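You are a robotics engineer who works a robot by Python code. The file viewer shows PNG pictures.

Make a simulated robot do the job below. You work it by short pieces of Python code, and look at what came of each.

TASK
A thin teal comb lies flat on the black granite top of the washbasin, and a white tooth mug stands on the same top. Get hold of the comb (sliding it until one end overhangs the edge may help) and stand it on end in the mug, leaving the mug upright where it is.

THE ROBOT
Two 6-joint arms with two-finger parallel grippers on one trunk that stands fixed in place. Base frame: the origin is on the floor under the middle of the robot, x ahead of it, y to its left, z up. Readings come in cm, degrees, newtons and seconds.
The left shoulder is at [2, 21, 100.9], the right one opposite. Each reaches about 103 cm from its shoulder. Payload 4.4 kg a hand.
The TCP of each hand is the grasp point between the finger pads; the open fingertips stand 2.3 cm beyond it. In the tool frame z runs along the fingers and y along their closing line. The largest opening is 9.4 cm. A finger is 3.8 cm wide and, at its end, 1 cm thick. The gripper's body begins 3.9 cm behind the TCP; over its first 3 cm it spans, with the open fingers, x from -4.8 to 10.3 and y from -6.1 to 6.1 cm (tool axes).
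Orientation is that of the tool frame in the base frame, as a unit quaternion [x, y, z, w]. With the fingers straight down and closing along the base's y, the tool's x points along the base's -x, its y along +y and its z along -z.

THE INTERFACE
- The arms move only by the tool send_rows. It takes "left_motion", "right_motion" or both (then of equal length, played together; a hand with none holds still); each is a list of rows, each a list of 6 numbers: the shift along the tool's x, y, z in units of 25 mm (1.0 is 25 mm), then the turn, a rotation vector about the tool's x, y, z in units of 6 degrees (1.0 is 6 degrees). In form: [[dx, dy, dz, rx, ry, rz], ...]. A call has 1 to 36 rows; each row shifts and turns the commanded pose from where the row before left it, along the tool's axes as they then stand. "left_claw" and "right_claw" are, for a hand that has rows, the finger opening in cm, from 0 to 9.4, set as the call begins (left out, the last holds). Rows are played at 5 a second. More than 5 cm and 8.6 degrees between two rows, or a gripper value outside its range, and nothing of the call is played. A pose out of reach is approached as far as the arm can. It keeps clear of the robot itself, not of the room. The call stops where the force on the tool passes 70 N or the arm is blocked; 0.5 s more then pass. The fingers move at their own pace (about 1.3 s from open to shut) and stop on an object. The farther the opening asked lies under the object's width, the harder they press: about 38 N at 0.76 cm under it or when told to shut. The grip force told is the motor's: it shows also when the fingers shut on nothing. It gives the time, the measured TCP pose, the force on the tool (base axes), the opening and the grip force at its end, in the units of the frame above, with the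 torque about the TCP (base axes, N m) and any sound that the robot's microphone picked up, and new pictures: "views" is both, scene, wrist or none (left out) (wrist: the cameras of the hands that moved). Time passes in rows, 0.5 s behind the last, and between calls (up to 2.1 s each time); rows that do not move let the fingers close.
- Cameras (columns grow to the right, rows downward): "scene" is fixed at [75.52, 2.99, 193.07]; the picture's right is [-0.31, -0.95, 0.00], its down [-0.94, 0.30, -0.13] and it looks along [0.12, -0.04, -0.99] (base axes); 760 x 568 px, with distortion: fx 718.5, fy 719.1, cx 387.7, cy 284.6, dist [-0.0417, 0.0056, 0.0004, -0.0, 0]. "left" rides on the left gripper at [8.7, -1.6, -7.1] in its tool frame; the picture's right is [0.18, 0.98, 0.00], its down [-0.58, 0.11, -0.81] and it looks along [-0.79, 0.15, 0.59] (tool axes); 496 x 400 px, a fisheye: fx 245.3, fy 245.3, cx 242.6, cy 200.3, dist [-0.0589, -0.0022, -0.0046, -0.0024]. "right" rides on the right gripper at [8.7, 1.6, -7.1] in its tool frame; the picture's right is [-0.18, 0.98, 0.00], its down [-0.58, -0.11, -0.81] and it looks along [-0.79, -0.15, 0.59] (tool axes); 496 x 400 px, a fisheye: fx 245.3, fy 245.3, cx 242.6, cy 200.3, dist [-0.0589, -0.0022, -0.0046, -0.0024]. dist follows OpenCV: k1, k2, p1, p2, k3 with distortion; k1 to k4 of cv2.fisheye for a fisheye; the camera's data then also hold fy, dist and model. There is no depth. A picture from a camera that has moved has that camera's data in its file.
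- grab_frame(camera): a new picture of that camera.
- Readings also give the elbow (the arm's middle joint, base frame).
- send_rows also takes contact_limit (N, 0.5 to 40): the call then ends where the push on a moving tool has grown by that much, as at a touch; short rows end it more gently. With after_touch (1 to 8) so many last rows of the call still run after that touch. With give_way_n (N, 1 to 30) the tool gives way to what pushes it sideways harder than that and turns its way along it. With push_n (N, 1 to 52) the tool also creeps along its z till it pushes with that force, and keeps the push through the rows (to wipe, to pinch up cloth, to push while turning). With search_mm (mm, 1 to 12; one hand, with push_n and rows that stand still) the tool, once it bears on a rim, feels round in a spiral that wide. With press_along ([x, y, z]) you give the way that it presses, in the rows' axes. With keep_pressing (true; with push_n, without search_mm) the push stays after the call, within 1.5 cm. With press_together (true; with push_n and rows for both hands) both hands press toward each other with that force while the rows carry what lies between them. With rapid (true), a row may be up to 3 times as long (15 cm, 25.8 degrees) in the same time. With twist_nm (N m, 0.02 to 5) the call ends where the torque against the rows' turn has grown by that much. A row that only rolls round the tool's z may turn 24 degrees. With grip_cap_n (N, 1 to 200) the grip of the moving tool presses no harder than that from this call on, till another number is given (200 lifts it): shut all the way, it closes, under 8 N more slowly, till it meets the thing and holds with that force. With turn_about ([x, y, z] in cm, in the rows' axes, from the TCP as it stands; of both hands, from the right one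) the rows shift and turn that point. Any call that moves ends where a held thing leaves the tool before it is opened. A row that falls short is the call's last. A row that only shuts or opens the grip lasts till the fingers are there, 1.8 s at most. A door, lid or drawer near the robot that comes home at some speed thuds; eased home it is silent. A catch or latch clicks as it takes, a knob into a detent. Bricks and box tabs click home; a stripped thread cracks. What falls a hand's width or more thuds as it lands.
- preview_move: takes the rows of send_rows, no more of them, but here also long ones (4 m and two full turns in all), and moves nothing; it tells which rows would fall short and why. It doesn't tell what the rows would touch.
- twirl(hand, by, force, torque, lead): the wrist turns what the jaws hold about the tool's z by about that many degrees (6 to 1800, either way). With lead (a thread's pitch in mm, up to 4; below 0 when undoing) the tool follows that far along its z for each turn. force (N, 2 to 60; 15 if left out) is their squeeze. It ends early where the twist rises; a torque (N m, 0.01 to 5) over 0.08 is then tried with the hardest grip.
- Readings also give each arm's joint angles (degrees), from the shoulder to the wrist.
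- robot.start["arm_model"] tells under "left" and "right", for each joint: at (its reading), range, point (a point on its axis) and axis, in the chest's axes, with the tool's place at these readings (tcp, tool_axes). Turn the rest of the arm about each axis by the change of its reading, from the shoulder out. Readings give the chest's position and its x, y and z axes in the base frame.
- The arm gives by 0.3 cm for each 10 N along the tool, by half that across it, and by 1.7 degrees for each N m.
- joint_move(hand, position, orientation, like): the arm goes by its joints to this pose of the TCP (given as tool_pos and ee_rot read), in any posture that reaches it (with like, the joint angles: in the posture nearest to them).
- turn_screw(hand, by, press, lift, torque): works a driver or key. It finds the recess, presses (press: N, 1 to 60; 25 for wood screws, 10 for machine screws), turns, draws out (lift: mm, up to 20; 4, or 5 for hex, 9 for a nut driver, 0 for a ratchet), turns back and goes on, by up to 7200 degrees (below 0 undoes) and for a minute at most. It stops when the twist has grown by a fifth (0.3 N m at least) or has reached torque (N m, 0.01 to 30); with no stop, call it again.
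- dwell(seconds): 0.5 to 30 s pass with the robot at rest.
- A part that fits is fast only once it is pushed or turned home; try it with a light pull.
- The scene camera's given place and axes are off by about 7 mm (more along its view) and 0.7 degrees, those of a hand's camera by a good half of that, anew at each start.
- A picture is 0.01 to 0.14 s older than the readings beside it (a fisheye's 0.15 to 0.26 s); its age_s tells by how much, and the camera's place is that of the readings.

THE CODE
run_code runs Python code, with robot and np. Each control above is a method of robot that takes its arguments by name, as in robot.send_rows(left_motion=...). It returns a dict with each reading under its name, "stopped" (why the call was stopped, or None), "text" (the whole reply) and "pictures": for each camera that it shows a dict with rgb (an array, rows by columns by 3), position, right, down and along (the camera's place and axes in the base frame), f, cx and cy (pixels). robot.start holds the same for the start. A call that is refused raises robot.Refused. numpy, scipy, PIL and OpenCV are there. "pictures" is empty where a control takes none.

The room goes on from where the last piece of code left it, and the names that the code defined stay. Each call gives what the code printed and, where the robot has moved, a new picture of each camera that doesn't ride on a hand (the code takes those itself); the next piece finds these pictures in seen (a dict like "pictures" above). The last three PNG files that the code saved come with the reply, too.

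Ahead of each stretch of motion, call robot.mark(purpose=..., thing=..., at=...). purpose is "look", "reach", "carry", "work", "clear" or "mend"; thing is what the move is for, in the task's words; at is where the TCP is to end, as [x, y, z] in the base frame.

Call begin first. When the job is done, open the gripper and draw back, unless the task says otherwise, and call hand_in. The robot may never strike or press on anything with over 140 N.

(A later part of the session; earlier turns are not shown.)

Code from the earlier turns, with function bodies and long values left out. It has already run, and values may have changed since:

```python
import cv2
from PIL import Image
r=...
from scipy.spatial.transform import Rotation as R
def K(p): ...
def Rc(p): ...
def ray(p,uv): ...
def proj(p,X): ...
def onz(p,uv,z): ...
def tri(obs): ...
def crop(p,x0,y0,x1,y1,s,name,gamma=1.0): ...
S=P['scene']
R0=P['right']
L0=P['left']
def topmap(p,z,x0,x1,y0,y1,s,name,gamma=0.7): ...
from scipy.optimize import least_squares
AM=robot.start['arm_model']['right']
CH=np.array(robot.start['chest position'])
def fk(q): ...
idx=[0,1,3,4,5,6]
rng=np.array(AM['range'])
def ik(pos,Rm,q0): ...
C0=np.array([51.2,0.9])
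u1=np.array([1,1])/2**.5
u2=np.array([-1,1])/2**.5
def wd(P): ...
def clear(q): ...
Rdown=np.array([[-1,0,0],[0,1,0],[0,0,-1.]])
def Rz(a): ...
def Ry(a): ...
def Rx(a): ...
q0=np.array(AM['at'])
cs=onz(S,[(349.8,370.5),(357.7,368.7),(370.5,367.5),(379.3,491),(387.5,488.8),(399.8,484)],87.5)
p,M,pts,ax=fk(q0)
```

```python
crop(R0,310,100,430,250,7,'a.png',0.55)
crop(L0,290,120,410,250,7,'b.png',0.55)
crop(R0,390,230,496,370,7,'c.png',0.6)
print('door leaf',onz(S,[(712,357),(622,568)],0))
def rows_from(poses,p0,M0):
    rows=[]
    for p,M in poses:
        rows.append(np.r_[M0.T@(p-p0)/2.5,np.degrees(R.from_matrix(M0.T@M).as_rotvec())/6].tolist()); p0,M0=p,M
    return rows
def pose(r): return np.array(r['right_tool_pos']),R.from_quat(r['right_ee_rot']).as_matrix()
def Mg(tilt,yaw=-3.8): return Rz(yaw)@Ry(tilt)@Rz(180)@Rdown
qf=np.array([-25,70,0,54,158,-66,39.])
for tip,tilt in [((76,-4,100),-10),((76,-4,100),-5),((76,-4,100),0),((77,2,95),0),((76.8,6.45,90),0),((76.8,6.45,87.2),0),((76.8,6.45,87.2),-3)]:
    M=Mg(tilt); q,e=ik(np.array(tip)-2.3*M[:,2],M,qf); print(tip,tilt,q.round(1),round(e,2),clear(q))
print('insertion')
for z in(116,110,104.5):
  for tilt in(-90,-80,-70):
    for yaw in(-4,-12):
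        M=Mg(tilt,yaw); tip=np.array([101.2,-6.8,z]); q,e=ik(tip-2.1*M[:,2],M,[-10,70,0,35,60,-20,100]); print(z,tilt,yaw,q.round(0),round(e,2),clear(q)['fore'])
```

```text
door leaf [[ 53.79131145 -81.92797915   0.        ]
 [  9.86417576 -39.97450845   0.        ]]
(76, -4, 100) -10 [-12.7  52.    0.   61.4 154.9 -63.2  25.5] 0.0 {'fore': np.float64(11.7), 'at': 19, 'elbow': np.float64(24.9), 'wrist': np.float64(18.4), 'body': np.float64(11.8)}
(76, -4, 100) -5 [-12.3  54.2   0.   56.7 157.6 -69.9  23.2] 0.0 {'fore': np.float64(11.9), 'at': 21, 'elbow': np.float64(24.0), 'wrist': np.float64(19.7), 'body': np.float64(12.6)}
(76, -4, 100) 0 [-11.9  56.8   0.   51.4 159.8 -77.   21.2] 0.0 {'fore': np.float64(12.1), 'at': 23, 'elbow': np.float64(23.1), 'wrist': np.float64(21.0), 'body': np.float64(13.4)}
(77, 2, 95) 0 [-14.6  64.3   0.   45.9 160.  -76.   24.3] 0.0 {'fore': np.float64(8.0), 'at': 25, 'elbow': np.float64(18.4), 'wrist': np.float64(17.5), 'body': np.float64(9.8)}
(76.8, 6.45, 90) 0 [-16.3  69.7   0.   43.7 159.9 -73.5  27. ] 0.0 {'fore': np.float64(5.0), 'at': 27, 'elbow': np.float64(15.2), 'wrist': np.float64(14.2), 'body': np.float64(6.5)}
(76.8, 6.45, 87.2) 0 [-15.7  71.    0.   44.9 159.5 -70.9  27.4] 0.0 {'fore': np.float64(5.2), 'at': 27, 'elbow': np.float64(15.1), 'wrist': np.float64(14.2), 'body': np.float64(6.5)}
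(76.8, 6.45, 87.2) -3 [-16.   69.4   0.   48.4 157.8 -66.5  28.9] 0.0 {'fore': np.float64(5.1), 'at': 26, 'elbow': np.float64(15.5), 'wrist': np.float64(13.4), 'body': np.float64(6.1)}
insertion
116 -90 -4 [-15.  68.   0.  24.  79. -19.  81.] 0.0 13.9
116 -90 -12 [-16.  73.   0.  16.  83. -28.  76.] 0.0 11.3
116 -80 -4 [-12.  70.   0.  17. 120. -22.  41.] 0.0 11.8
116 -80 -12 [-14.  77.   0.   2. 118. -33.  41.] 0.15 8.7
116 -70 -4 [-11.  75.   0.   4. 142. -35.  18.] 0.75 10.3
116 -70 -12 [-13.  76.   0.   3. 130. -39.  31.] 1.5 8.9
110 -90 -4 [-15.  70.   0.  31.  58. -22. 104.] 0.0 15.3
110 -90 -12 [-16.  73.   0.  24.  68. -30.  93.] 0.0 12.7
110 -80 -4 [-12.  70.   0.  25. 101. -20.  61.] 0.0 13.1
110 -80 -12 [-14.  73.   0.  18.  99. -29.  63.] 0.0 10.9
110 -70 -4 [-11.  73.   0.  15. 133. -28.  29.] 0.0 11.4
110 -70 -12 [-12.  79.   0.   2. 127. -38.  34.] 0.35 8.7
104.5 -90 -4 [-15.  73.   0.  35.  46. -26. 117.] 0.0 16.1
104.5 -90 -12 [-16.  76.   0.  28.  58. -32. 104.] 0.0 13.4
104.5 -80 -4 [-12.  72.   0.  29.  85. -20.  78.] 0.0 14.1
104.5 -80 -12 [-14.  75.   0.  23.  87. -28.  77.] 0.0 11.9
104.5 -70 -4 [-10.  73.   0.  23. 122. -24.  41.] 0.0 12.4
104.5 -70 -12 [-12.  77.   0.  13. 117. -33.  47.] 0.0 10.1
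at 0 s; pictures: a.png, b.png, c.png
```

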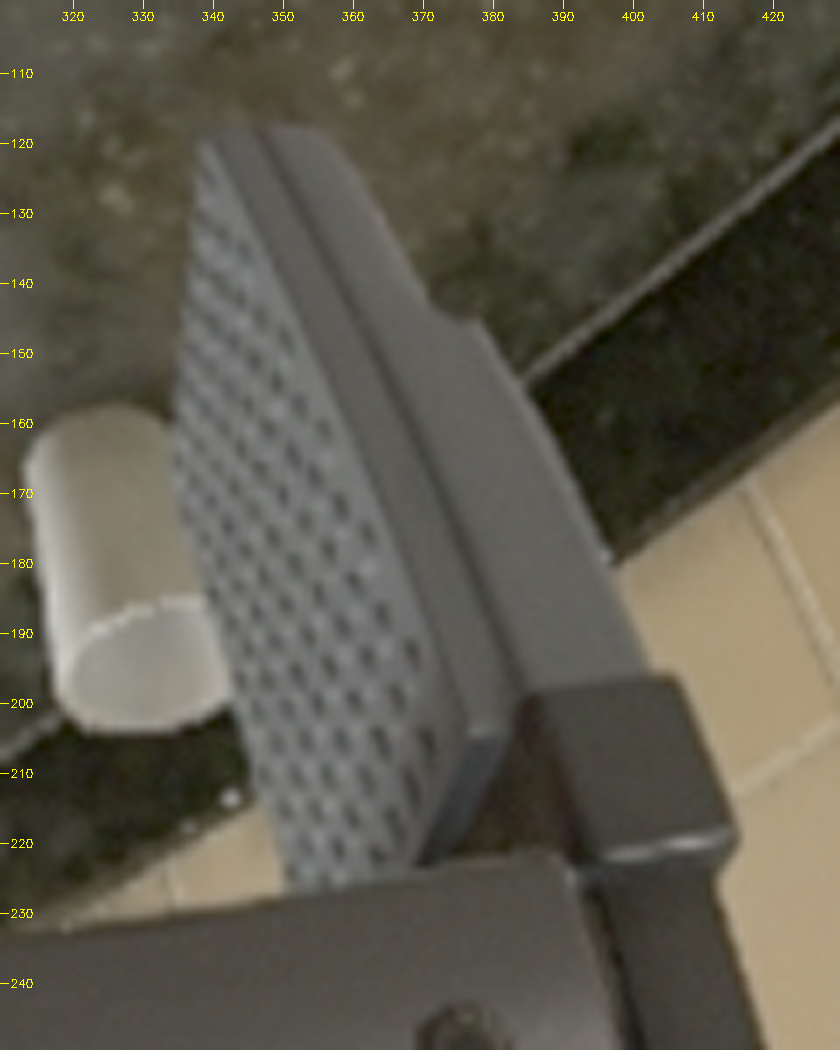

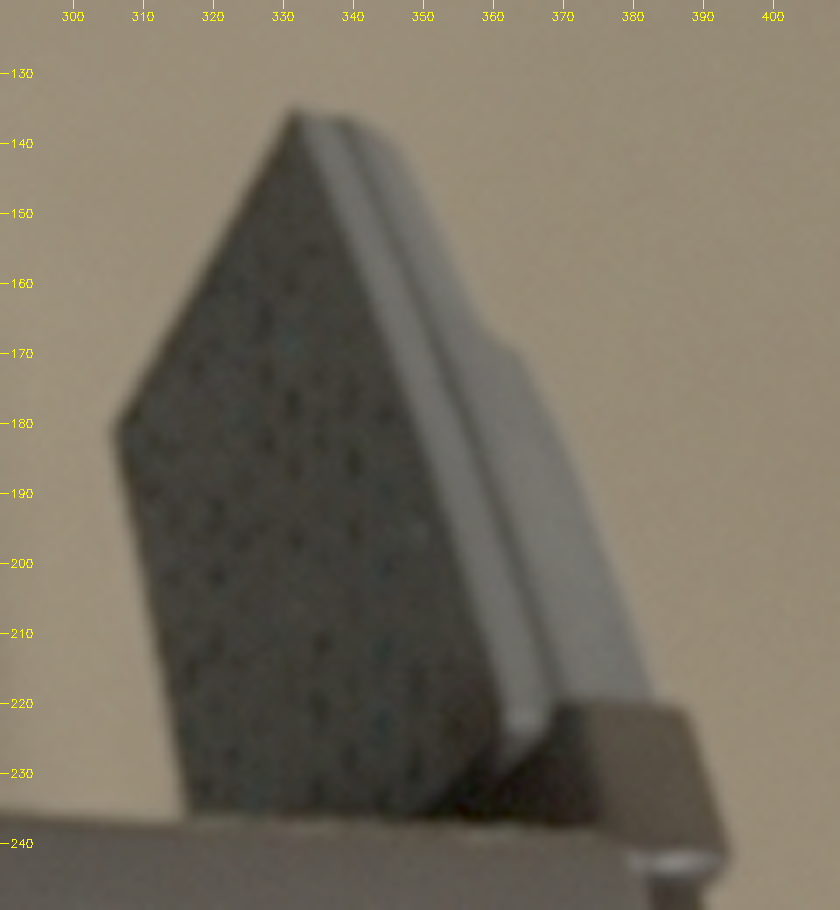

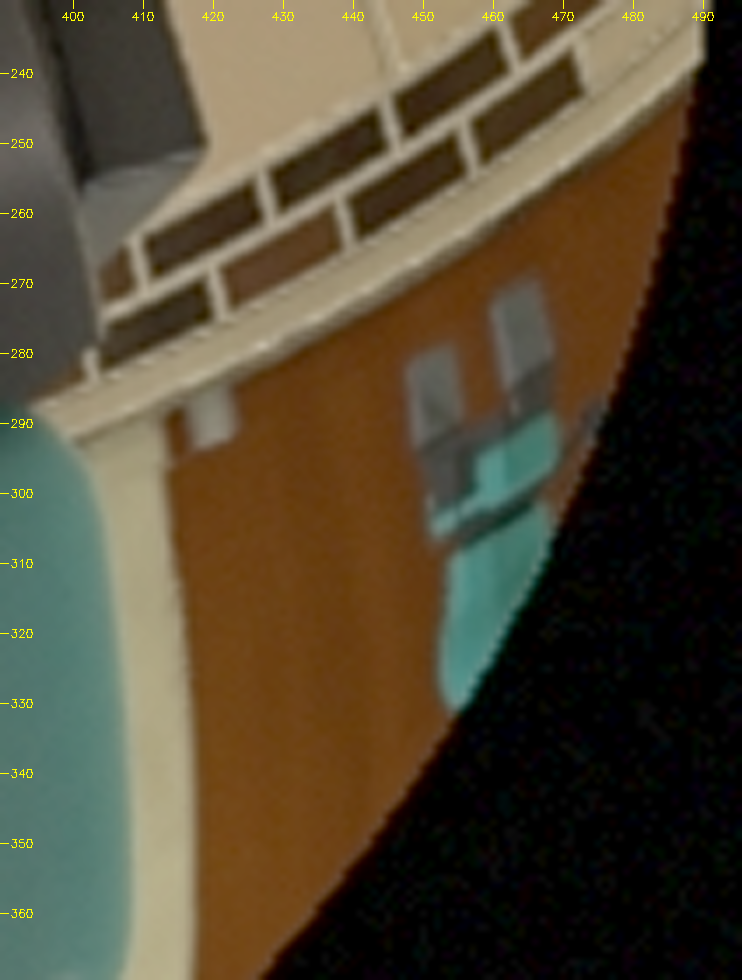

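```python
BODY=np.array([[x,y,z] for x in(-4.8,4) for y in(-6.1,6.1) for z in(-3.9,-10)]+[[11,y,z] for y in(-1.5,4.5) for z in(-3.9,-10)]+[[x,y,2.3] for x in(-1.9,1.9) for y in(-5.7,5.7)])
def clear(q):
    p,M,pts,ax=fk(q)
    s=np.linspace(-12,25.2,38)[:,None]
    fa=pts[4]+s*ax[4]; d=wd(fa); B=p+BODY@M.T
    return dict(fore=float(round(d.min(),1)),elbow=float(round(wd(pts[3])[0],1)),wrist=float(round(wd(pts[5])[0],1)),body=float(round(wd(B).min(),1)),mirror=float(round((110-(B[:,0]+B[:,1]).max())*.707,1)),zmin=float(round(B[:,2].min(),1)),door=float(round((pts[3][0]+pts[3][1]+29)*.707,1)))
def jpath(qa,qb,show=False):
    pa=fk(qa)[0];pb=fk(qb)[0];dev=[]
    for s in np.linspace(0,1,21):
        q=qa+(qb-qa)*s;p=fk(q)[0];t=np.clip((p-pa)@(pb-pa)/np.sum((pb-pa)**2),0,1);dev.append(np.linalg.norm(p-pa-t*(pb-pa)))
        if show and round(s*20)%2==0: print(round(s,2),p.round(1),fk(q)[1][:,2].round(2),clear(q))
    return max(dev)
for tip,tilt in [((77,2,97),0),((80,0,100),-10),((84,0,104),-20),((86,0,106),-30),((88,0,110),-40)]:
    M=Mg(tilt); q,e=ik(np.array(tip)-2.3*M[:,2],M,qf); print(tip,tilt,q.round(1),round(e,2),round(jpath(q0,q),1))
M=Mg(0); q,e=ik(np.array([77,2,97])-2.3*M[:,2],M,qf); jpath(q0,q,True)
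q,e=ik(np.array([76.3,6.45,89.5]),M,qf); print('grasp',q.round(1),clear(q))
q,e=ik(np.array([76.3,6.45,89.5]),M,[-25,70,0,54,-20,66,-141]); print('grasp unflipped',q.round(1),clear(q))
```

```text
(77, 2, 97) 0 [-15.   63.6   0.   44.3 160.2 -78.2  23.9] 0.0 20.3
(80, 0, 100) -10 [-14.7  60.8   0.   44.9 156.2 -71.1  23.9] 0.0 18.7
(84, 0, 104) -20 [-15.6  61.9   0.   37.4 152.9 -68.   23.3] 0.0 17.9
(86, 0, 106) -30 [-16.3  59.7   0.   40.6 147.7 -58.4  26.7] 0.0 15.9
(88, 0, 110) -40 [-17.4  58.1   0.   40.3 142.2 -51.7  29.8] 0.0 14.0
0.0 [ 62.4 -21.1 124.4] [ 0.  0. -1.] {'fore': 17.5, 'elbow': 38.7, 'wrist': 24.7, 'body': 17.5, 'mirror': 40.9, 'zmin': 122.1, 'door': 18.7}
0.1 [ 67.2 -13.3 121.9] [ 0.15  0.37 -0.92] {'fore': 17.5, 'elbow': 36.1, 'wrist': 24.7, 'body': 11.4, 'mirror': 33.7, 'zmin': 117.4, 'door': 21.3}
0.2 [ 72.2  -6.7 121.8] [ 0.33  0.63 -0.7 ] {'fore': 17.4, 'elbow': 33.6, 'wrist': 24.2, 'body': 9.5, 'mirror': 25.7, 'zmin': 115.9, 'door': 23.9}
0.3 [ 77.4  -2.7 122.7] [ 0.53  0.72 -0.44] {'fore': 17.2, 'elbow': 31.2, 'wrist': 23.4, 'body': 10.2, 'mirror': 20.1, 'zmin': 116.5, 'door': 26.4}
0.4 [ 82.4  -1.5 123.2] [ 0.74  0.63 -0.23] {'fore': 17.0, 'elbow': 29.0, 'wrist': 22.4, 'body': 11.9, 'mirror': 16.9, 'zmin': 116.9, 'door': 28.7}
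0.5 [ 86.4  -2.4 121.9] [ 0.9   0.41 -0.14] {'fore': 16.8, 'elbow': 26.9, 'wrist': 21.1, 'body': 13.9, 'mirror': 15.4, 'zmin': 115.0, 'door': 31.0}
0.6 [ 88.7  -4.1 118.2] [ 0.97  0.14 -0.22] {'fore': 16.5, 'elbow': 24.9, 'wrist': 19.7, 'body': 17.4, 'mirror': 13.8, 'zmin': 111.5, 'door': 33.1}
0.7 [ 88.7  -5.3 112.8] [ 0.9  -0.08 -0.43] {'fore': 16.2, 'elbow': 23.0, 'wrist': 18.6, 'body': 19.0, 'mirror': 12.8, 'zmin': 107.2, 'door': 35.1}
0.8 [ 86.3  -4.6 106.7] [ 0.69 -0.19 -0.69] {'fore': 15.8, 'elbow': 21.4, 'wrist': 17.7, 'body': 16.7, 'mirror': 12.5, 'zmin': 101.9, 'door': 37.0}
0.9 [ 82.1  -2.  101.8] [ 0.38 -0.15 -0.91] {'fore': 15.4, 'elbow': 19.8, 'wrist': 17.3, 'body': 13.0, 'mirror': 12.9, 'zmin': 98.0, 'door': 38.8}
1.0 [77.   2.  99.3] [ 0. -0. -1.] {'fore': 14.9, 'elbow': 18.4, 'wrist': 17.5, 'body': 9.8, 'mirror': 13.5, 'zmin': 97.0, 'door': 40.4}
grasp [-15.8  70.2   0.   46.8 159.4 -69.9  27.9] {'fore': 12.2, 'elbow': 15.4, 'wrist': 13.8, 'body': 6.2, 'mirror': 10.9, 'zmin': 87.2, 'door': 43.3}
grasp unflipped [ -25.3   69.2    0.    56.3  -20.    64.8 -140.6] {'fore': 3.0, 'elbow': 11.6, 'wrist': 13.8, 'body': 6.2, 'mirror': 10.9, 'zmin': 87.2, 'door': 45.7}
at 0 s; pictures: none, as the robot has not moved
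```

```python
M=Mg(-4); ph=np.array([79.0,2.5,98.5]); q,e=ik(ph,M,qf); dev=jpath(q0,q); print(q.round(1),e,dev,clear(q))
assert dev<19.6
robot.mark(purpose='reach',thing='comb',at=ph.tolist())
r=robot.joint_move(hand='right',position=ph.tolist(),orientation=R.from_matrix(M).as_quat().tolist(),like=q.tolist())
print(r['text'])
def snap(c,name=None,g=0.75):
    p=robot.grab_frame(camera=c)['pictures'][c]
    if name: crop(p,0,0,p['rgb'].shape[1],p['rgb'].shape[0],2,name,g)
    return p
R1=snap('right','a.png'); L1=snap('left','b.png')
```

```text
[-15.1  65.9   0.   40.6 158.7 -75.9  23.9] 2.3202345710433114e-10 20.252819570942624 {'fore': 14.4, 'elbow': 17.4, 'wrist': 17.6, 'body': 10.4, 'mirror': 12.0, 'zmin': 96.1, 'door': 41.3}
Traceback (most recent call last):
  File "code8", line 3, in <module>
    assert dev<19.6
           ^^^^^^^^
AssertionError
at 0 s; pictures: none, as the robot has not moved
```

```python
for ph,t in [((76,2.5,98.5),-4),((75,3,98.5),0),((76,3,97),-4),((77,3,97),-8),((76,3,96),0),((77,3,98),-10)]:
    q,e=ik(np.array(ph),Mg(t),qf); print(ph,t,q.round(1),round(jpath(q0,q),1),clear(q))
```

```text
(76, 2.5, 98.5) -4 [-15.7  60.7   0.   52.1 158.  -70.3  26.9] 19.0 {'fore': 14.5, 'elbow': 19.3, 'wrist': 15.5, 'body': 8.3, 'mirror': 14.1, 'zmin': 96.1, 'door': 39.2}
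(75, 3, 98.5) 0 [-15.9  61.3   0.   51.2 159.9 -74.2  26.3] 19.6 {'fore': 14.3, 'elbow': 18.9, 'wrist': 15.3, 'body': 7.7, 'mirror': 14.3, 'zmin': 96.2, 'door': 39.6}
(76, 3, 97) -4 [-15.7  61.6   0.   52.5 157.8 -69.   27.4] 19.0 {'fore': 14.3, 'elbow': 18.9, 'wrist': 15.1, 'body': 7.9, 'mirror': 13.7, 'zmin': 94.6, 'door': 39.7}
(77, 3, 97) -8 [-15.8  61.4   0.   52.9 155.8 -65.4  28.4] 18.5 {'fore': 14.1, 'elbow': 18.9, 'wrist': 14.9, 'body': 8.1, 'mirror': 13.3, 'zmin': 94.5, 'door': 39.6}
(76, 3, 96) 0 [-15.1  63.8   0.   49.3 159.8 -73.3  25.9] 19.9 {'fore': 14.4, 'elbow': 18.3, 'wrist': 16.1, 'body': 8.4, 'mirror': 13.5, 'zmin': 93.7, 'door': 40.5}
(77, 3, 98) -10 [-16.2  60.2   0.   54.  154.7 -63.8  29.2] 18.1 {'fore': 14.0, 'elbow': 19.2, 'wrist': 14.4, 'body': 7.9, 'mirror': 13.4, 'zmin': 95.4, 'door': 39.2}
at 0 s; pictures: none, as the robot has not moved
```

```python
M=Mg(-4); ph=np.array([76.0,3.0,97.0]); q,e=ik(ph,M,qf); jpath(q0,q,True)
robot.mark(purpose='reach',thing='comb',at=ph.tolist())
r=robot.joint_move(hand='right',position=ph.tolist(),orientation=R.from_matrix(M).as_quat().tolist(),like=q.tolist())
print(r['text'])
def snap(c,name=None,g=0.75):
    p=robot.grab_frame(camera=c)['pictures'][c]
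    if name: crop(p,0,0,p['rgb'].shape[1],p['rgb'].shape[0],2,name,g)
    return p
R1=snap('right','a.png'); L1=snap('left','b.png')
```

```text
0.0 [ 62.4 -21.1 124.4] [ 0.  0. -1.] {'fore': 17.5, 'elbow': 38.7, 'wrist': 24.7, 'body': 17.5, 'mirror': 40.9, 'zmin': 122.1, 'door': 18.7}
0.1 [ 66.6 -13.3 121.5] [ 0.12  0.36 -0.93] {'fore': 17.3, 'elbow': 36.2, 'wrist': 24.5, 'body': 11.2, 'mirror': 34.1, 'zmin': 117.1, 'door': 21.2}
0.2 [ 71.   -6.7 120.8] [ 0.28  0.62 -0.73] {'fore': 17.1, 'elbow': 33.8, 'wrist': 23.8, 'body': 8.8, 'mirror': 26.4, 'zmin': 115.1, 'door': 23.6}
0.3 [ 75.6  -2.2 121.2] [ 0.47  0.74 -0.49] {'fore': 16.8, 'elbow': 31.5, 'wrist': 22.8, 'body': 8.9, 'mirror': 20.8, 'zmin': 115.0, 'door': 26.0}
0.4 [ 80.3  -0.3 121.2] [ 0.67  0.68 -0.28] {'fore': 16.5, 'elbow': 29.4, 'wrist': 21.5, 'body': 10.3, 'mirror': 17.3, 'zmin': 114.9, 'door': 28.3}
0.5 [ 84.2  -0.5 119.8] [ 0.84  0.5  -0.19] {'fore': 16.2, 'elbow': 27.3, 'wrist': 20.0, 'body': 11.8, 'mirror': 15.5, 'zmin': 113.1, 'door': 30.5}
0.6 [ 86.6  -1.7 116.3] [ 0.93  0.25 -0.25] {'fore': 15.9, 'elbow': 25.4, 'wrist': 18.4, 'body': 14.7, 'mirror': 14.0, 'zmin': 109.8, 'door': 32.5}
0.7 [ 86.9  -2.8 111.1] [ 0.9   0.03 -0.43] {'fore': 15.5, 'elbow': 23.6, 'wrist': 17.0, 'body': 16.3, 'mirror': 13.0, 'zmin': 105.7, 'door': 34.5}
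0.8 [ 85.   -2.5 105.2] [ 0.73 -0.1  -0.68] {'fore': 15.1, 'elbow': 21.9, 'wrist': 15.9, 'body': 14.6, 'mirror': 12.5, 'zmin': 100.5, 'door': 36.3}
0.9 [ 81.   -0.5 100. ] [ 0.44 -0.11 -0.89] {'fore': 14.7, 'elbow': 20.3, 'wrist': 15.2, 'body': 11.0, 'mirror': 12.9, 'zmin': 96.3, 'door': 38.1}
1.0 [76.  3. 97.] [ 0.07 -0.   -1.  ] {'fore': 14.3, 'elbow': 18.9, 'wrist': 15.1, 'body': 7.9, 'mirror': 13.7, 'zmin': 94.6, 'door': 39.7}
t: 6.0
left_tool_pos: [39.97, 20.36, 122.78]
left_ee_rot: [0.001, 1.0, 0.0, 0.001]
left_wrist_force: [0.7, 0.4, 0.1]
left_torque: [-0.03, -0.01, 0.0]
left_opening: 9.4
left_grasp_force: 0.0
left_joint angles: [-30.0, -0.4, 0.0, 115.0, -17.8, 76.4, 35.8]
left_elbow: [5.08, 35.03, 145.37]
right_tool_pos: [75.96, 3.19, 96.87]
right_ee_rot: [0.999, -0.033, 0.035, 0.001]
right_wrist_force: [0.0, 0.0, -0.3]
right_torque: [-0.01, 0.0, 0.0]
right_opening: 9.4
right_grasp_force: 0.0
right_joint angles: [-15.8, 61.7, 0.0, 52.6, 157.8, -68.9, 27.5]
right_elbow: [43.31, -16.17, 122.6]
chest position: [-0.05, 0.08, 100.85]
chest axes: [[1.0, 0.0, 0.0], [0.0, 1.0, 0.0], [0.0, 0.0, 1.0]]
at 6 s; pictures: scene, a.png, b.png
```

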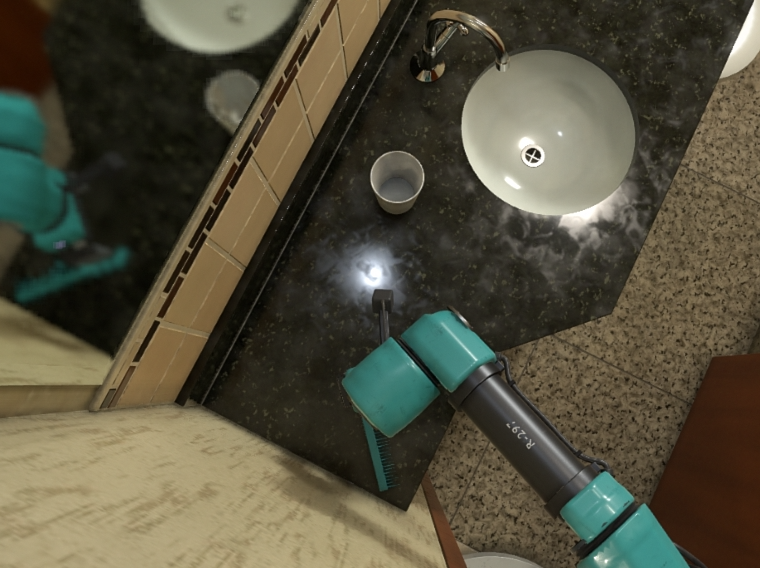

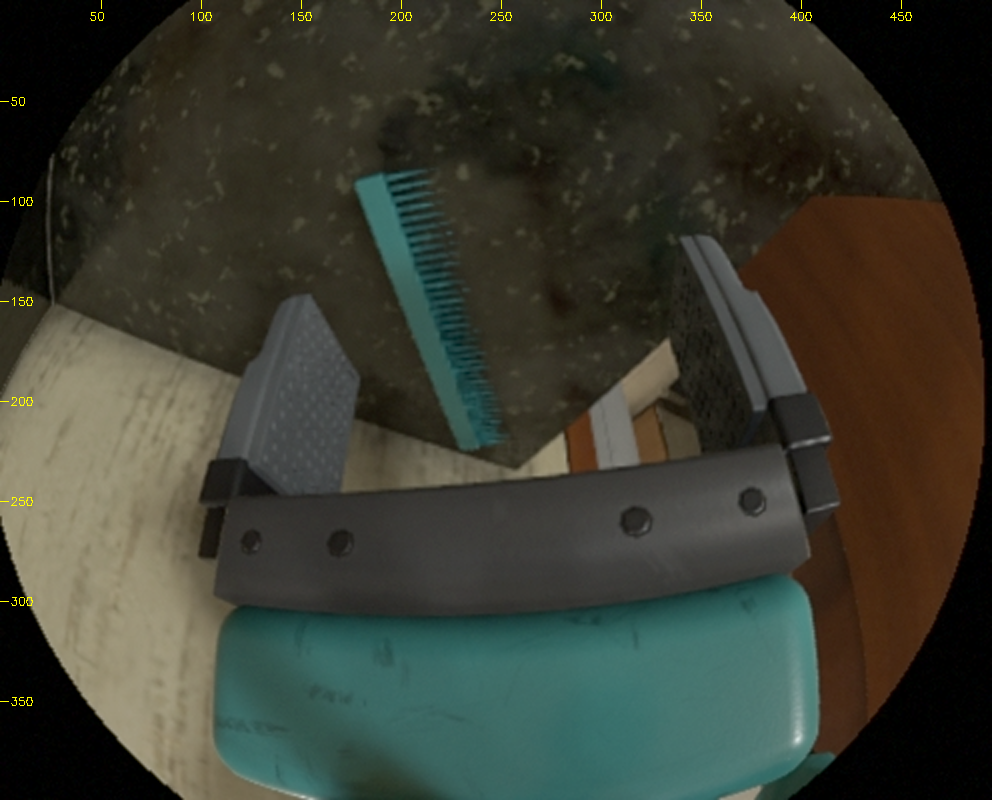

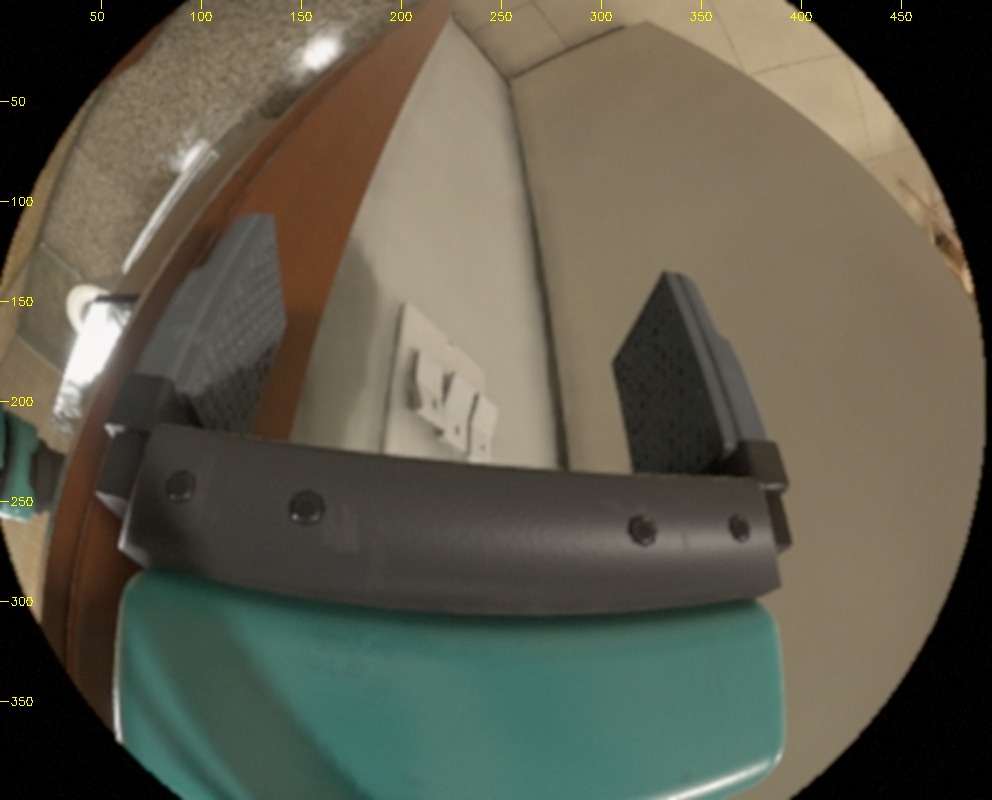

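```python
S1=seen['scene']
crop(R1,165,70,245,140,13,'a.png',0.7)
crop(R1,205,180,285,245,13,'b.png',0.7)
a=cv2.resize(((R1['rgb']/255.)**0.7*255).astype(np.uint8),None,fx=4,fy=4,interpolation=cv2.INTER_CUBIC)
p,M=pose(r)
for x in(-1.9,1.9):
    for y in(-4.7,4.7):
        uv=proj(R1,p+M@np.array([x,y,2.3]))[0]; print(x,y,uv.round(1)); cv2.circle(a,tuple(((uv+.5)*4).astype(int)),3,(255,0,0),-1)
Image.fromarray(a[400:900,500:1500]).save('c.png')
```

```text
-1.9 -4.7 [172.  188.2]
-1.9 4.7 [325.2 169.6]
1.9 -4.7 [145.6 144.2]
1.9 4.7 [329.  116.2]
at 6 s; pictures: a.png, b.png, c.png
```

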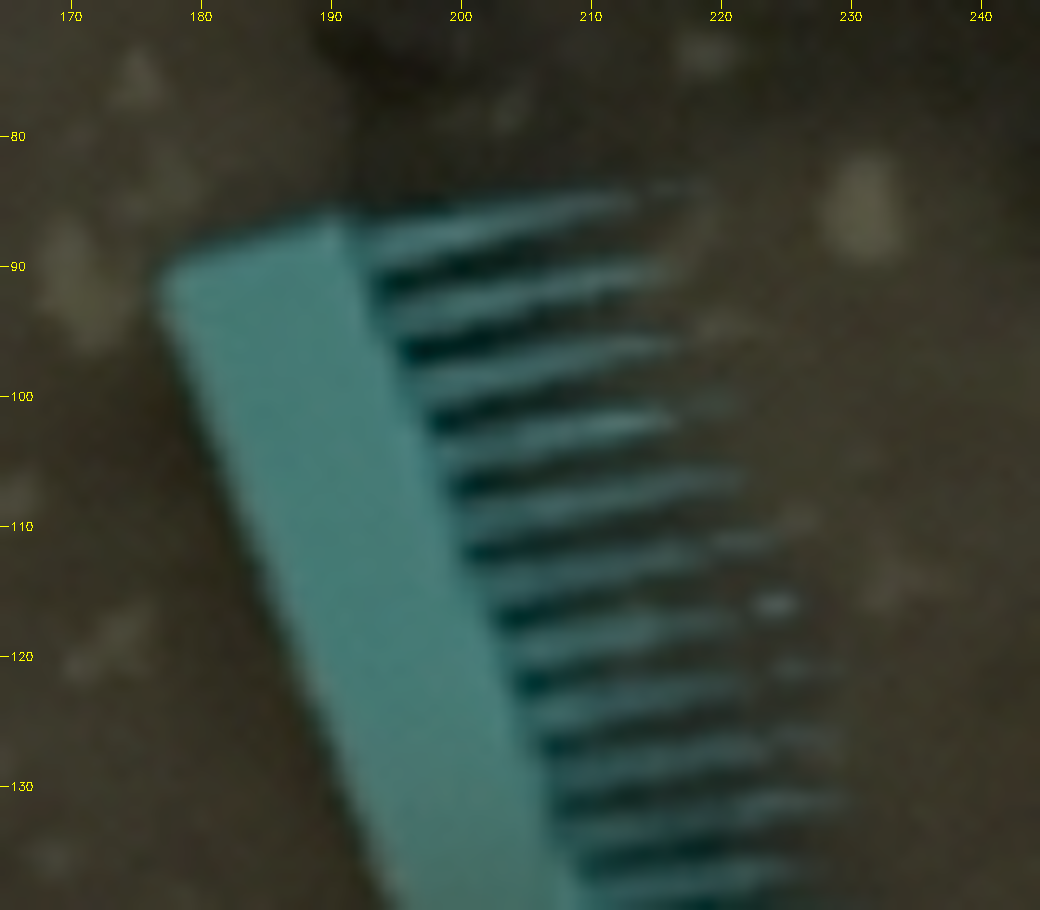

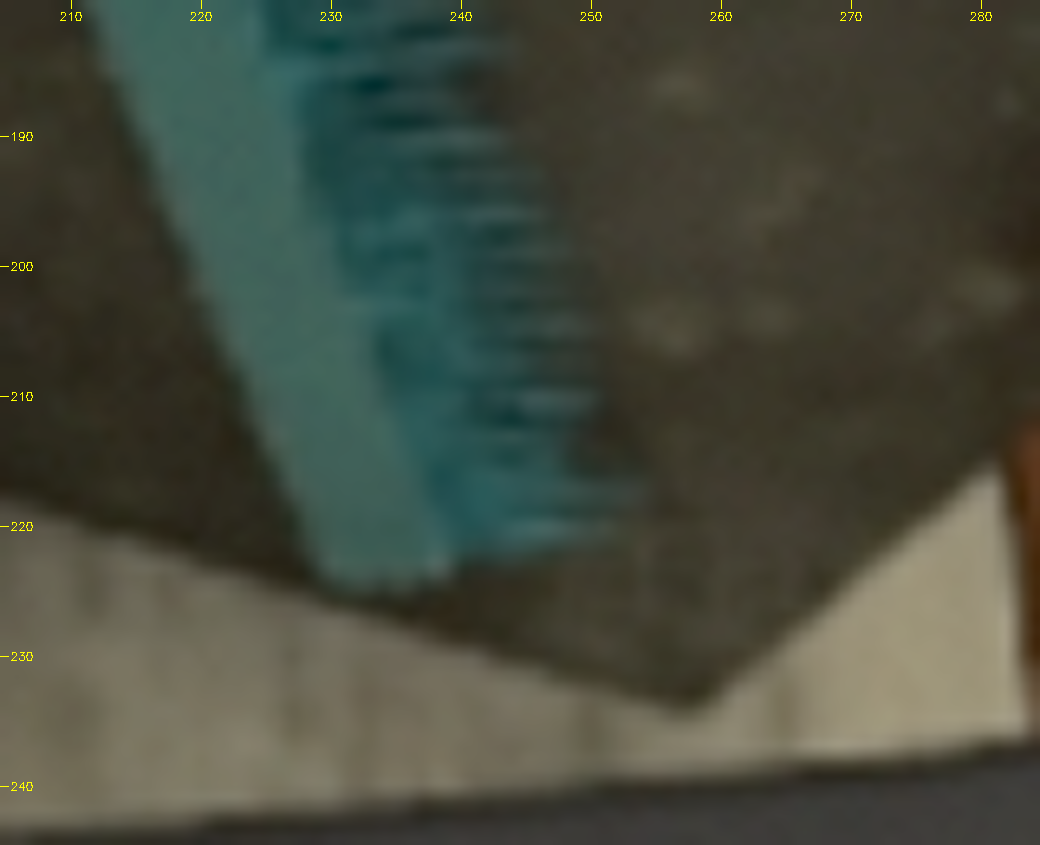

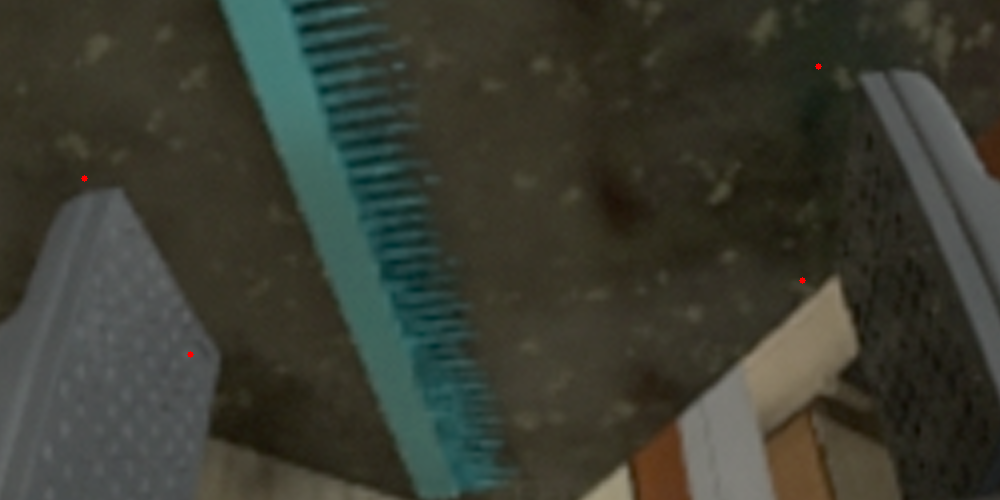

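```python
# nominal camera in tool frame
p0,M0=pose(robot.start); p1,M1=pose(r)
print(M0.T@(R0['position']-p0),M1.T@(R1['position']-p1))
RT=M0.T@Rc(R0); print(RT.round(4)); print((M1.T@Rc(R1)).round(4))
print('fk',fk(q0)[0],'from cam',R0['position']-M0@[8.7,1.6,-7.1],R1['position']-M1@[8.7,1.6,-7.1])
RT=R.from_matrix((RT+Mg(-4).T@Rc(R1))/2).as_matrix()
CT=dict(R0); CT.update(position=np.array([8.7,1.6,-7.1]),right=RT[:,0],down=RT[:,1],along=RT[:,2])
def corr(p,d):
    q=dict(p); Rm=Rc(p); q['position']=p['position']+Rm@d[:3]; Rn=Rm@R.from_rotvec(np.radians(d[3:])).as_matrix()
    q['right'],q['down'],q['along']=Rn.T; return q
fing=[((-1.9,-4.7,2.3),(179.5,188.3)),((1.9,-4.7,2.3),(154.8,146.3)),((1.9,4.7,2.3),(338.7,118)),((-1.9,4.7,2.3),(334,168.5))]
OBS={'far':[('S',S,(353.7,369.6)),('R',R0,(384,91)),('R',R1,(184.2,88))],
 'near':[('S',S,(383.3,490)),('R',R0,(392,21.8)),('R',R1,(234.2,224.5))],
 'cw':[('S',S,(405.8,511)),('R',R0,(381,4)),('R',R1,(258,234.8))],
 'ci':[('S',S,(481.5,357.5)),('R',R0,(305.5,74)),('R',R1,(405.5,97.5))],
 'cb':[('S',S,(201.5,404)),('R',R1,(26,151))],
 'co':[('S',S,(611,313)),('R',R0,(204,90))],
 'mug':[('S',S,(397,176.5)),('R',R0,(330.5,194.7))],
 'drain':[('S',S,(532.5,155.5)),('R',R0,(232.3,150.3))]}
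def bundle(OBS,zfix=None):
    names=list(OBS); X0=np.array([tri([(p,uv) for _,p,uv in OBS[n]])[0] for n in names])
    def f(x):
        dS,dR=x[:6],x[6:12]; zc=x[12]; X=x[13:].reshape(-1,3); res=[dS[:3]/[.5,.5,1],dS[3:]/.5,dR[:3]/.3,dR[3:]/.3]
        for n,Xi in zip(names,X):
            for t,p,uv in OBS[n]: res.append((proj(corr(p,dS if t=='S' else dR),Xi)[0]-uv)/1.0)
            if n in('cw','ci','co','cb'): res.append([(Xi[2]-zc)/.1])
        for P3,uv in fing: res.append((proj(corr(CT,dR),P3)[0]-uv)/1.5)
        if zfix: res.append([(zc-zfix)/.1])
        return np.concatenate(res)
    s=least_squares(f,np.r_[np.zeros(12),87.2,X0.ravel()]); print('cost',s.cost,'dS',s.x[:6].round(2),'dR',s.x[6:12].round(2),'z',s.x[12].round(2))
    X=dict(zip(names,s.x[13:].reshape(-1,3)))
    for n in names: print(n,X[n].round(2))
    return s.x[:6],s.x[6:12],s.x[12],X
dS,dR,zc,X=bundle(OBS)
c=corr(R1,dR)
print('spine edge',onz(c,[(176.5,91),(194.5,138),(211.5,180),(229,223.5)],zc+.3).round(2))
print('teeth tips',onz(c,[(219,84),(222.5,106),(229.5,126.3),(230.5,131),(250.5,204.5),(254.5,217)],zc+.2).round(2))
```

```text
[ 8.79  1.46 -7.15] [ 8.64668833  1.78532764 -7.1430236 ]
[[-0.1844 -0.5817 -0.7922]
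 [ 0.9829 -0.1084 -0.1492]
 [ 0.001  -0.8061  0.5918]]
[[-1.835e-01 -5.825e-01 -7.919e-01]
 [ 9.830e-01 -1.087e-01 -1.478e-01]
 [ 1.000e-04 -8.056e-01  5.925e-01]]
fk [ 62.39 -21.11 124.43] from cam [ 62.37 -21.2  124.48] [75.89170162  3.00877175 96.90912991]
cost 6.454465787249088 dS [ 0.16 -0.13 -0.45  0.13 -0.11 -0.06] dR [-0.39 -0.01 -0.02 -0.07  0.23  0.47] z 87.42
far [78.43  7.23 87.91]
near [60.76  8.38 87.84]
cw [56.94  6.21 87.39]
ci [ 74.43 -11.07  87.4 ]
cb [80.45 30.13 87.48]
co [ 74.73 -31.55  87.42]
mug [101.67  -6.79  97.12]
drain [104.43 -32.49  73.66]
spine edge [[78.32  7.94 87.72]
 [73.66  8.21 87.72]
 [68.47  8.48 87.72]
 [60.94  8.97 87.72]]
teeth tips [[77.82  4.71 87.62]
 [75.9   5.02 87.62]
 [73.91  5.03 87.62]
 [73.44  5.08 87.62]
 [63.72  5.67 87.62]
 [61.35  5.73 87.62]]
at 6 s; pictures: none, as the robot has not moved
```

```python
from scipy.spatial.transform import Slerp
def slerp(Ma,Mb,s): return Ma@R.from_rotvec(s*R.from_matrix(Ma.T@Mb).as_rotvec()).as_matrix()
cmd=[np.array([75.95,3.02,96.95]),Mg(-4)]
def brief(r):
    for k in['t','stopped','right_tool_pos','right_ee_rot','right_wrist_force','right_torque','right_opening','right_grasp_force','right_joint angles']: print(k,r.get(k))
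    print([l for l in r['text'].split('\n') if not l.startswith(('left_','right_','chest','t:'))])
def campose(p):
    M=Rc(p)@RT.T; return p['position']-M@np.array([8.7,1.6,-7.1]),R.from_matrix(M).as_matrix()
MG=Mg(0,-3.6); pg=np.array([76.4,6.45,90.6])
poses=[]
for s in np.linspace(0,1,8)[1:]:
    a=1-(1-s)**2; b=s*s*(3-2*s)
    p=cmd[0]+(pg-cmd[0])*np.array([a,a,b]); poses.append((p,slerp(cmd[1],MG,a)))
rows=rows_from(poses,*cmd)
pv=robot.preview_move(right_motion=rows); print(pv['text'])
```

```text
every row is in reach
at 6 s; pictures: scene
```

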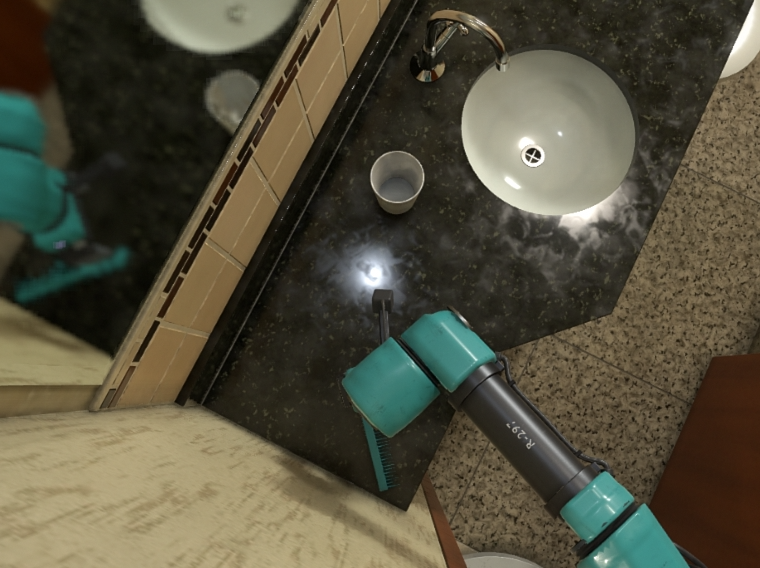

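```python
robot.mark(purpose='reach',thing='comb',at=[76.4,6.45,89.7])
r=robot.send_rows(right_motion=rows,right_claw=4.6); brief(r); cmd=list(poses[-1])
R2=snap('right','a.png'); L2=snap('left','b.png')
p,M=campose(R2); print(p.round(2),np.degrees(R.from_matrix(M@MG.T).as_rotvec()).round(2))
crop(R2,160,90,340,260,6,'c.png',0.7)
```

```text
t 7.7
stopped None
right_tool_pos [76.39, 6.42, 90.73]
right_ee_rot [0.999, -0.034, 0.002, 0.001]
right_wrist_force [0.5, -1.1, 0.5]
right_torque [-0.01, -0.04, 0.02]
right_opening 4.58
right_grasp_force 0.0
right_joint angles [-16.1, 69.7, 0.0, 46.3, 159.5, -70.8, 27.7]
["right joints allow a turn about the tool's z of: [140.0, -200.0]"]
[76.5   6.53 90.6 ] [-0.11 -0.17 -0.11]
at 8 s; pictures: scene, a.png, b.png, c.png
```

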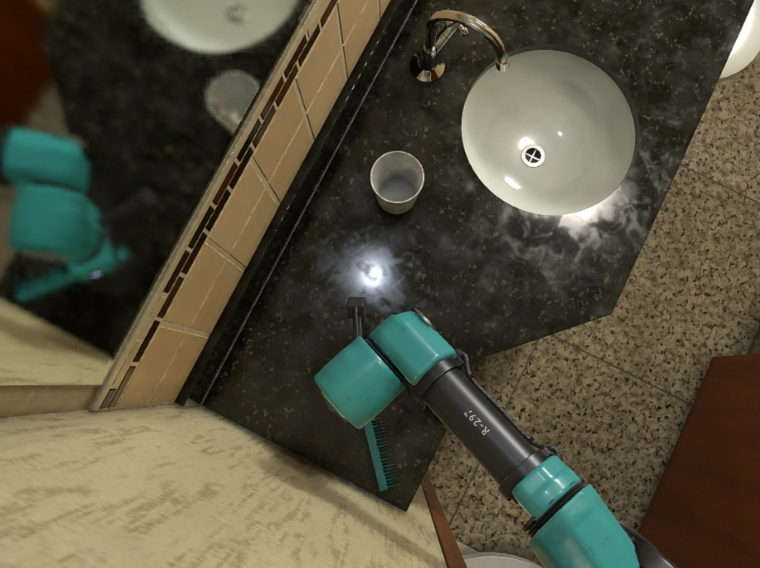

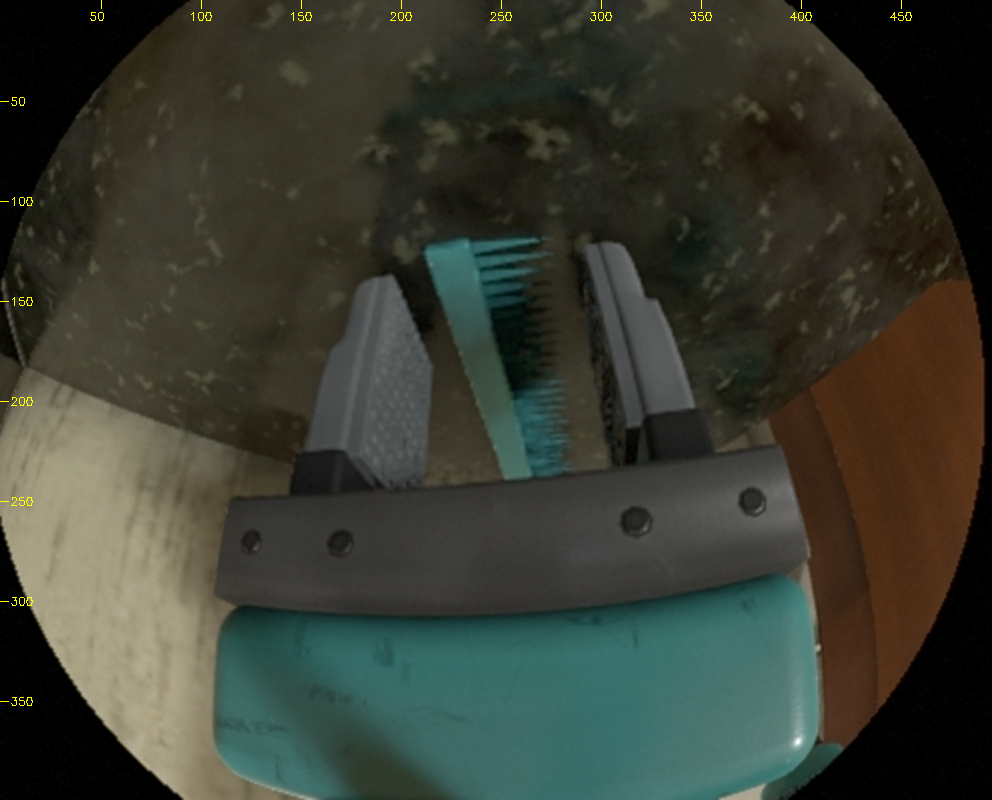

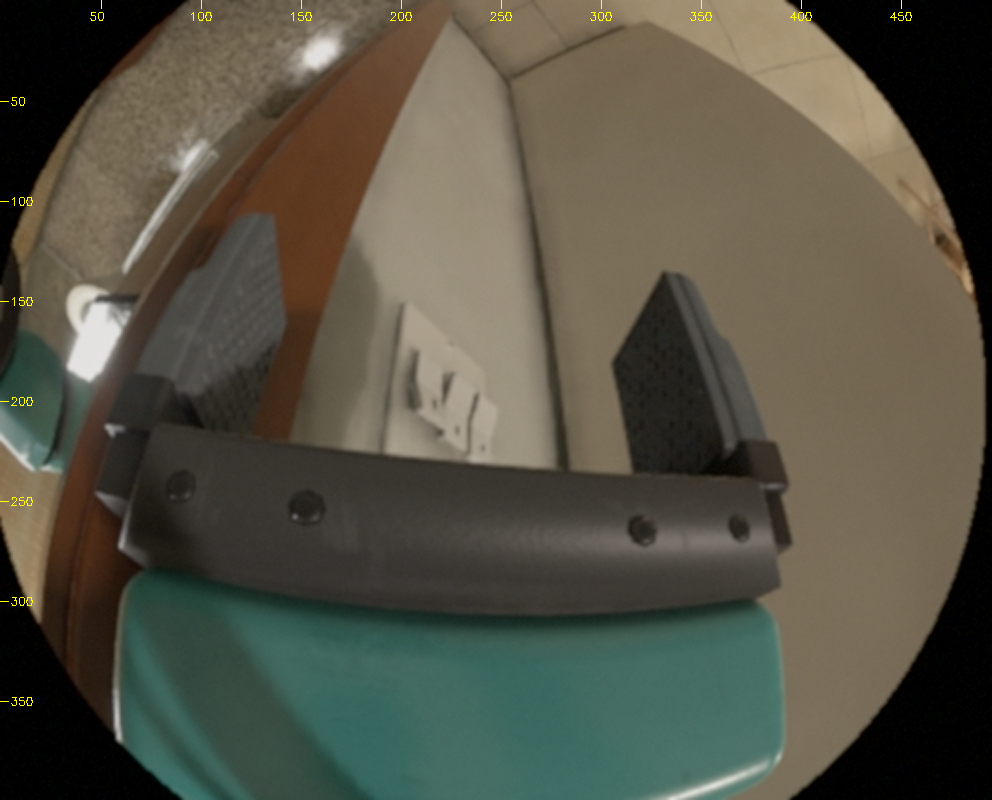

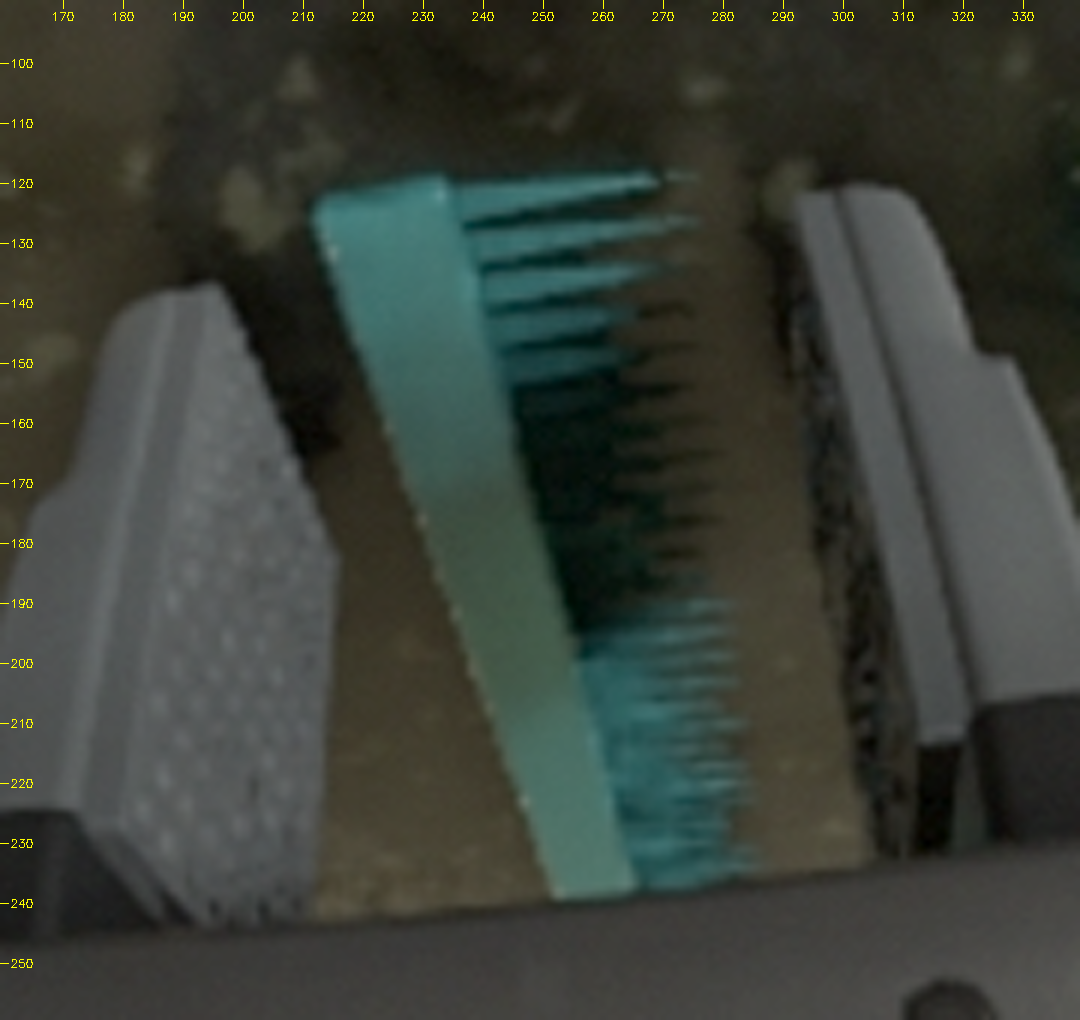

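```python
rows=[[0,0,0.08,0,0,0]]*2+[[0,0,0.036,0,0,0]]*13
r=robot.send_rows(right_motion=rows,contact_limit=3); brief(r)
R3=snap('right'); p,M=campose(R3); print(p.round(2),np.degrees(R.from_matrix(M@MG.T).as_rotvec()).round(2))
crop(R3,160,90,340,260,6,'c.png',0.7)
```

```text
t 9.4
stopped stopped in row 6 (right hand): the force on the tool changed by as much as was asked; the commanded pose now lies on the row's line, as far along as the tool got
right_tool_pos [76.44, 6.47, 90.1]
right_ee_rot [0.999, -0.034, 0.002, 0.001]
right_wrist_force [-0.1, -0.5, 0.6]
right_torque [-0.03, 0.0, -0.01]
right_opening 4.58
right_grasp_force 0.0
right_joint angles [-16.0, 69.9, 0.0, 46.5, 159.4, -70.3, 27.8]
["right joints allow a turn about the tool's z of: [140.0, -200.0]", "stopped in row 6 (right hand): the force on the tool changed by as much as was asked; the commanded pose now lies on the row's line, as far along as the tool got"]
[76.38  6.38 90.26] [ 0.02 -0.15 -0.14]
at 9 s; pictures: scene, c.png
```

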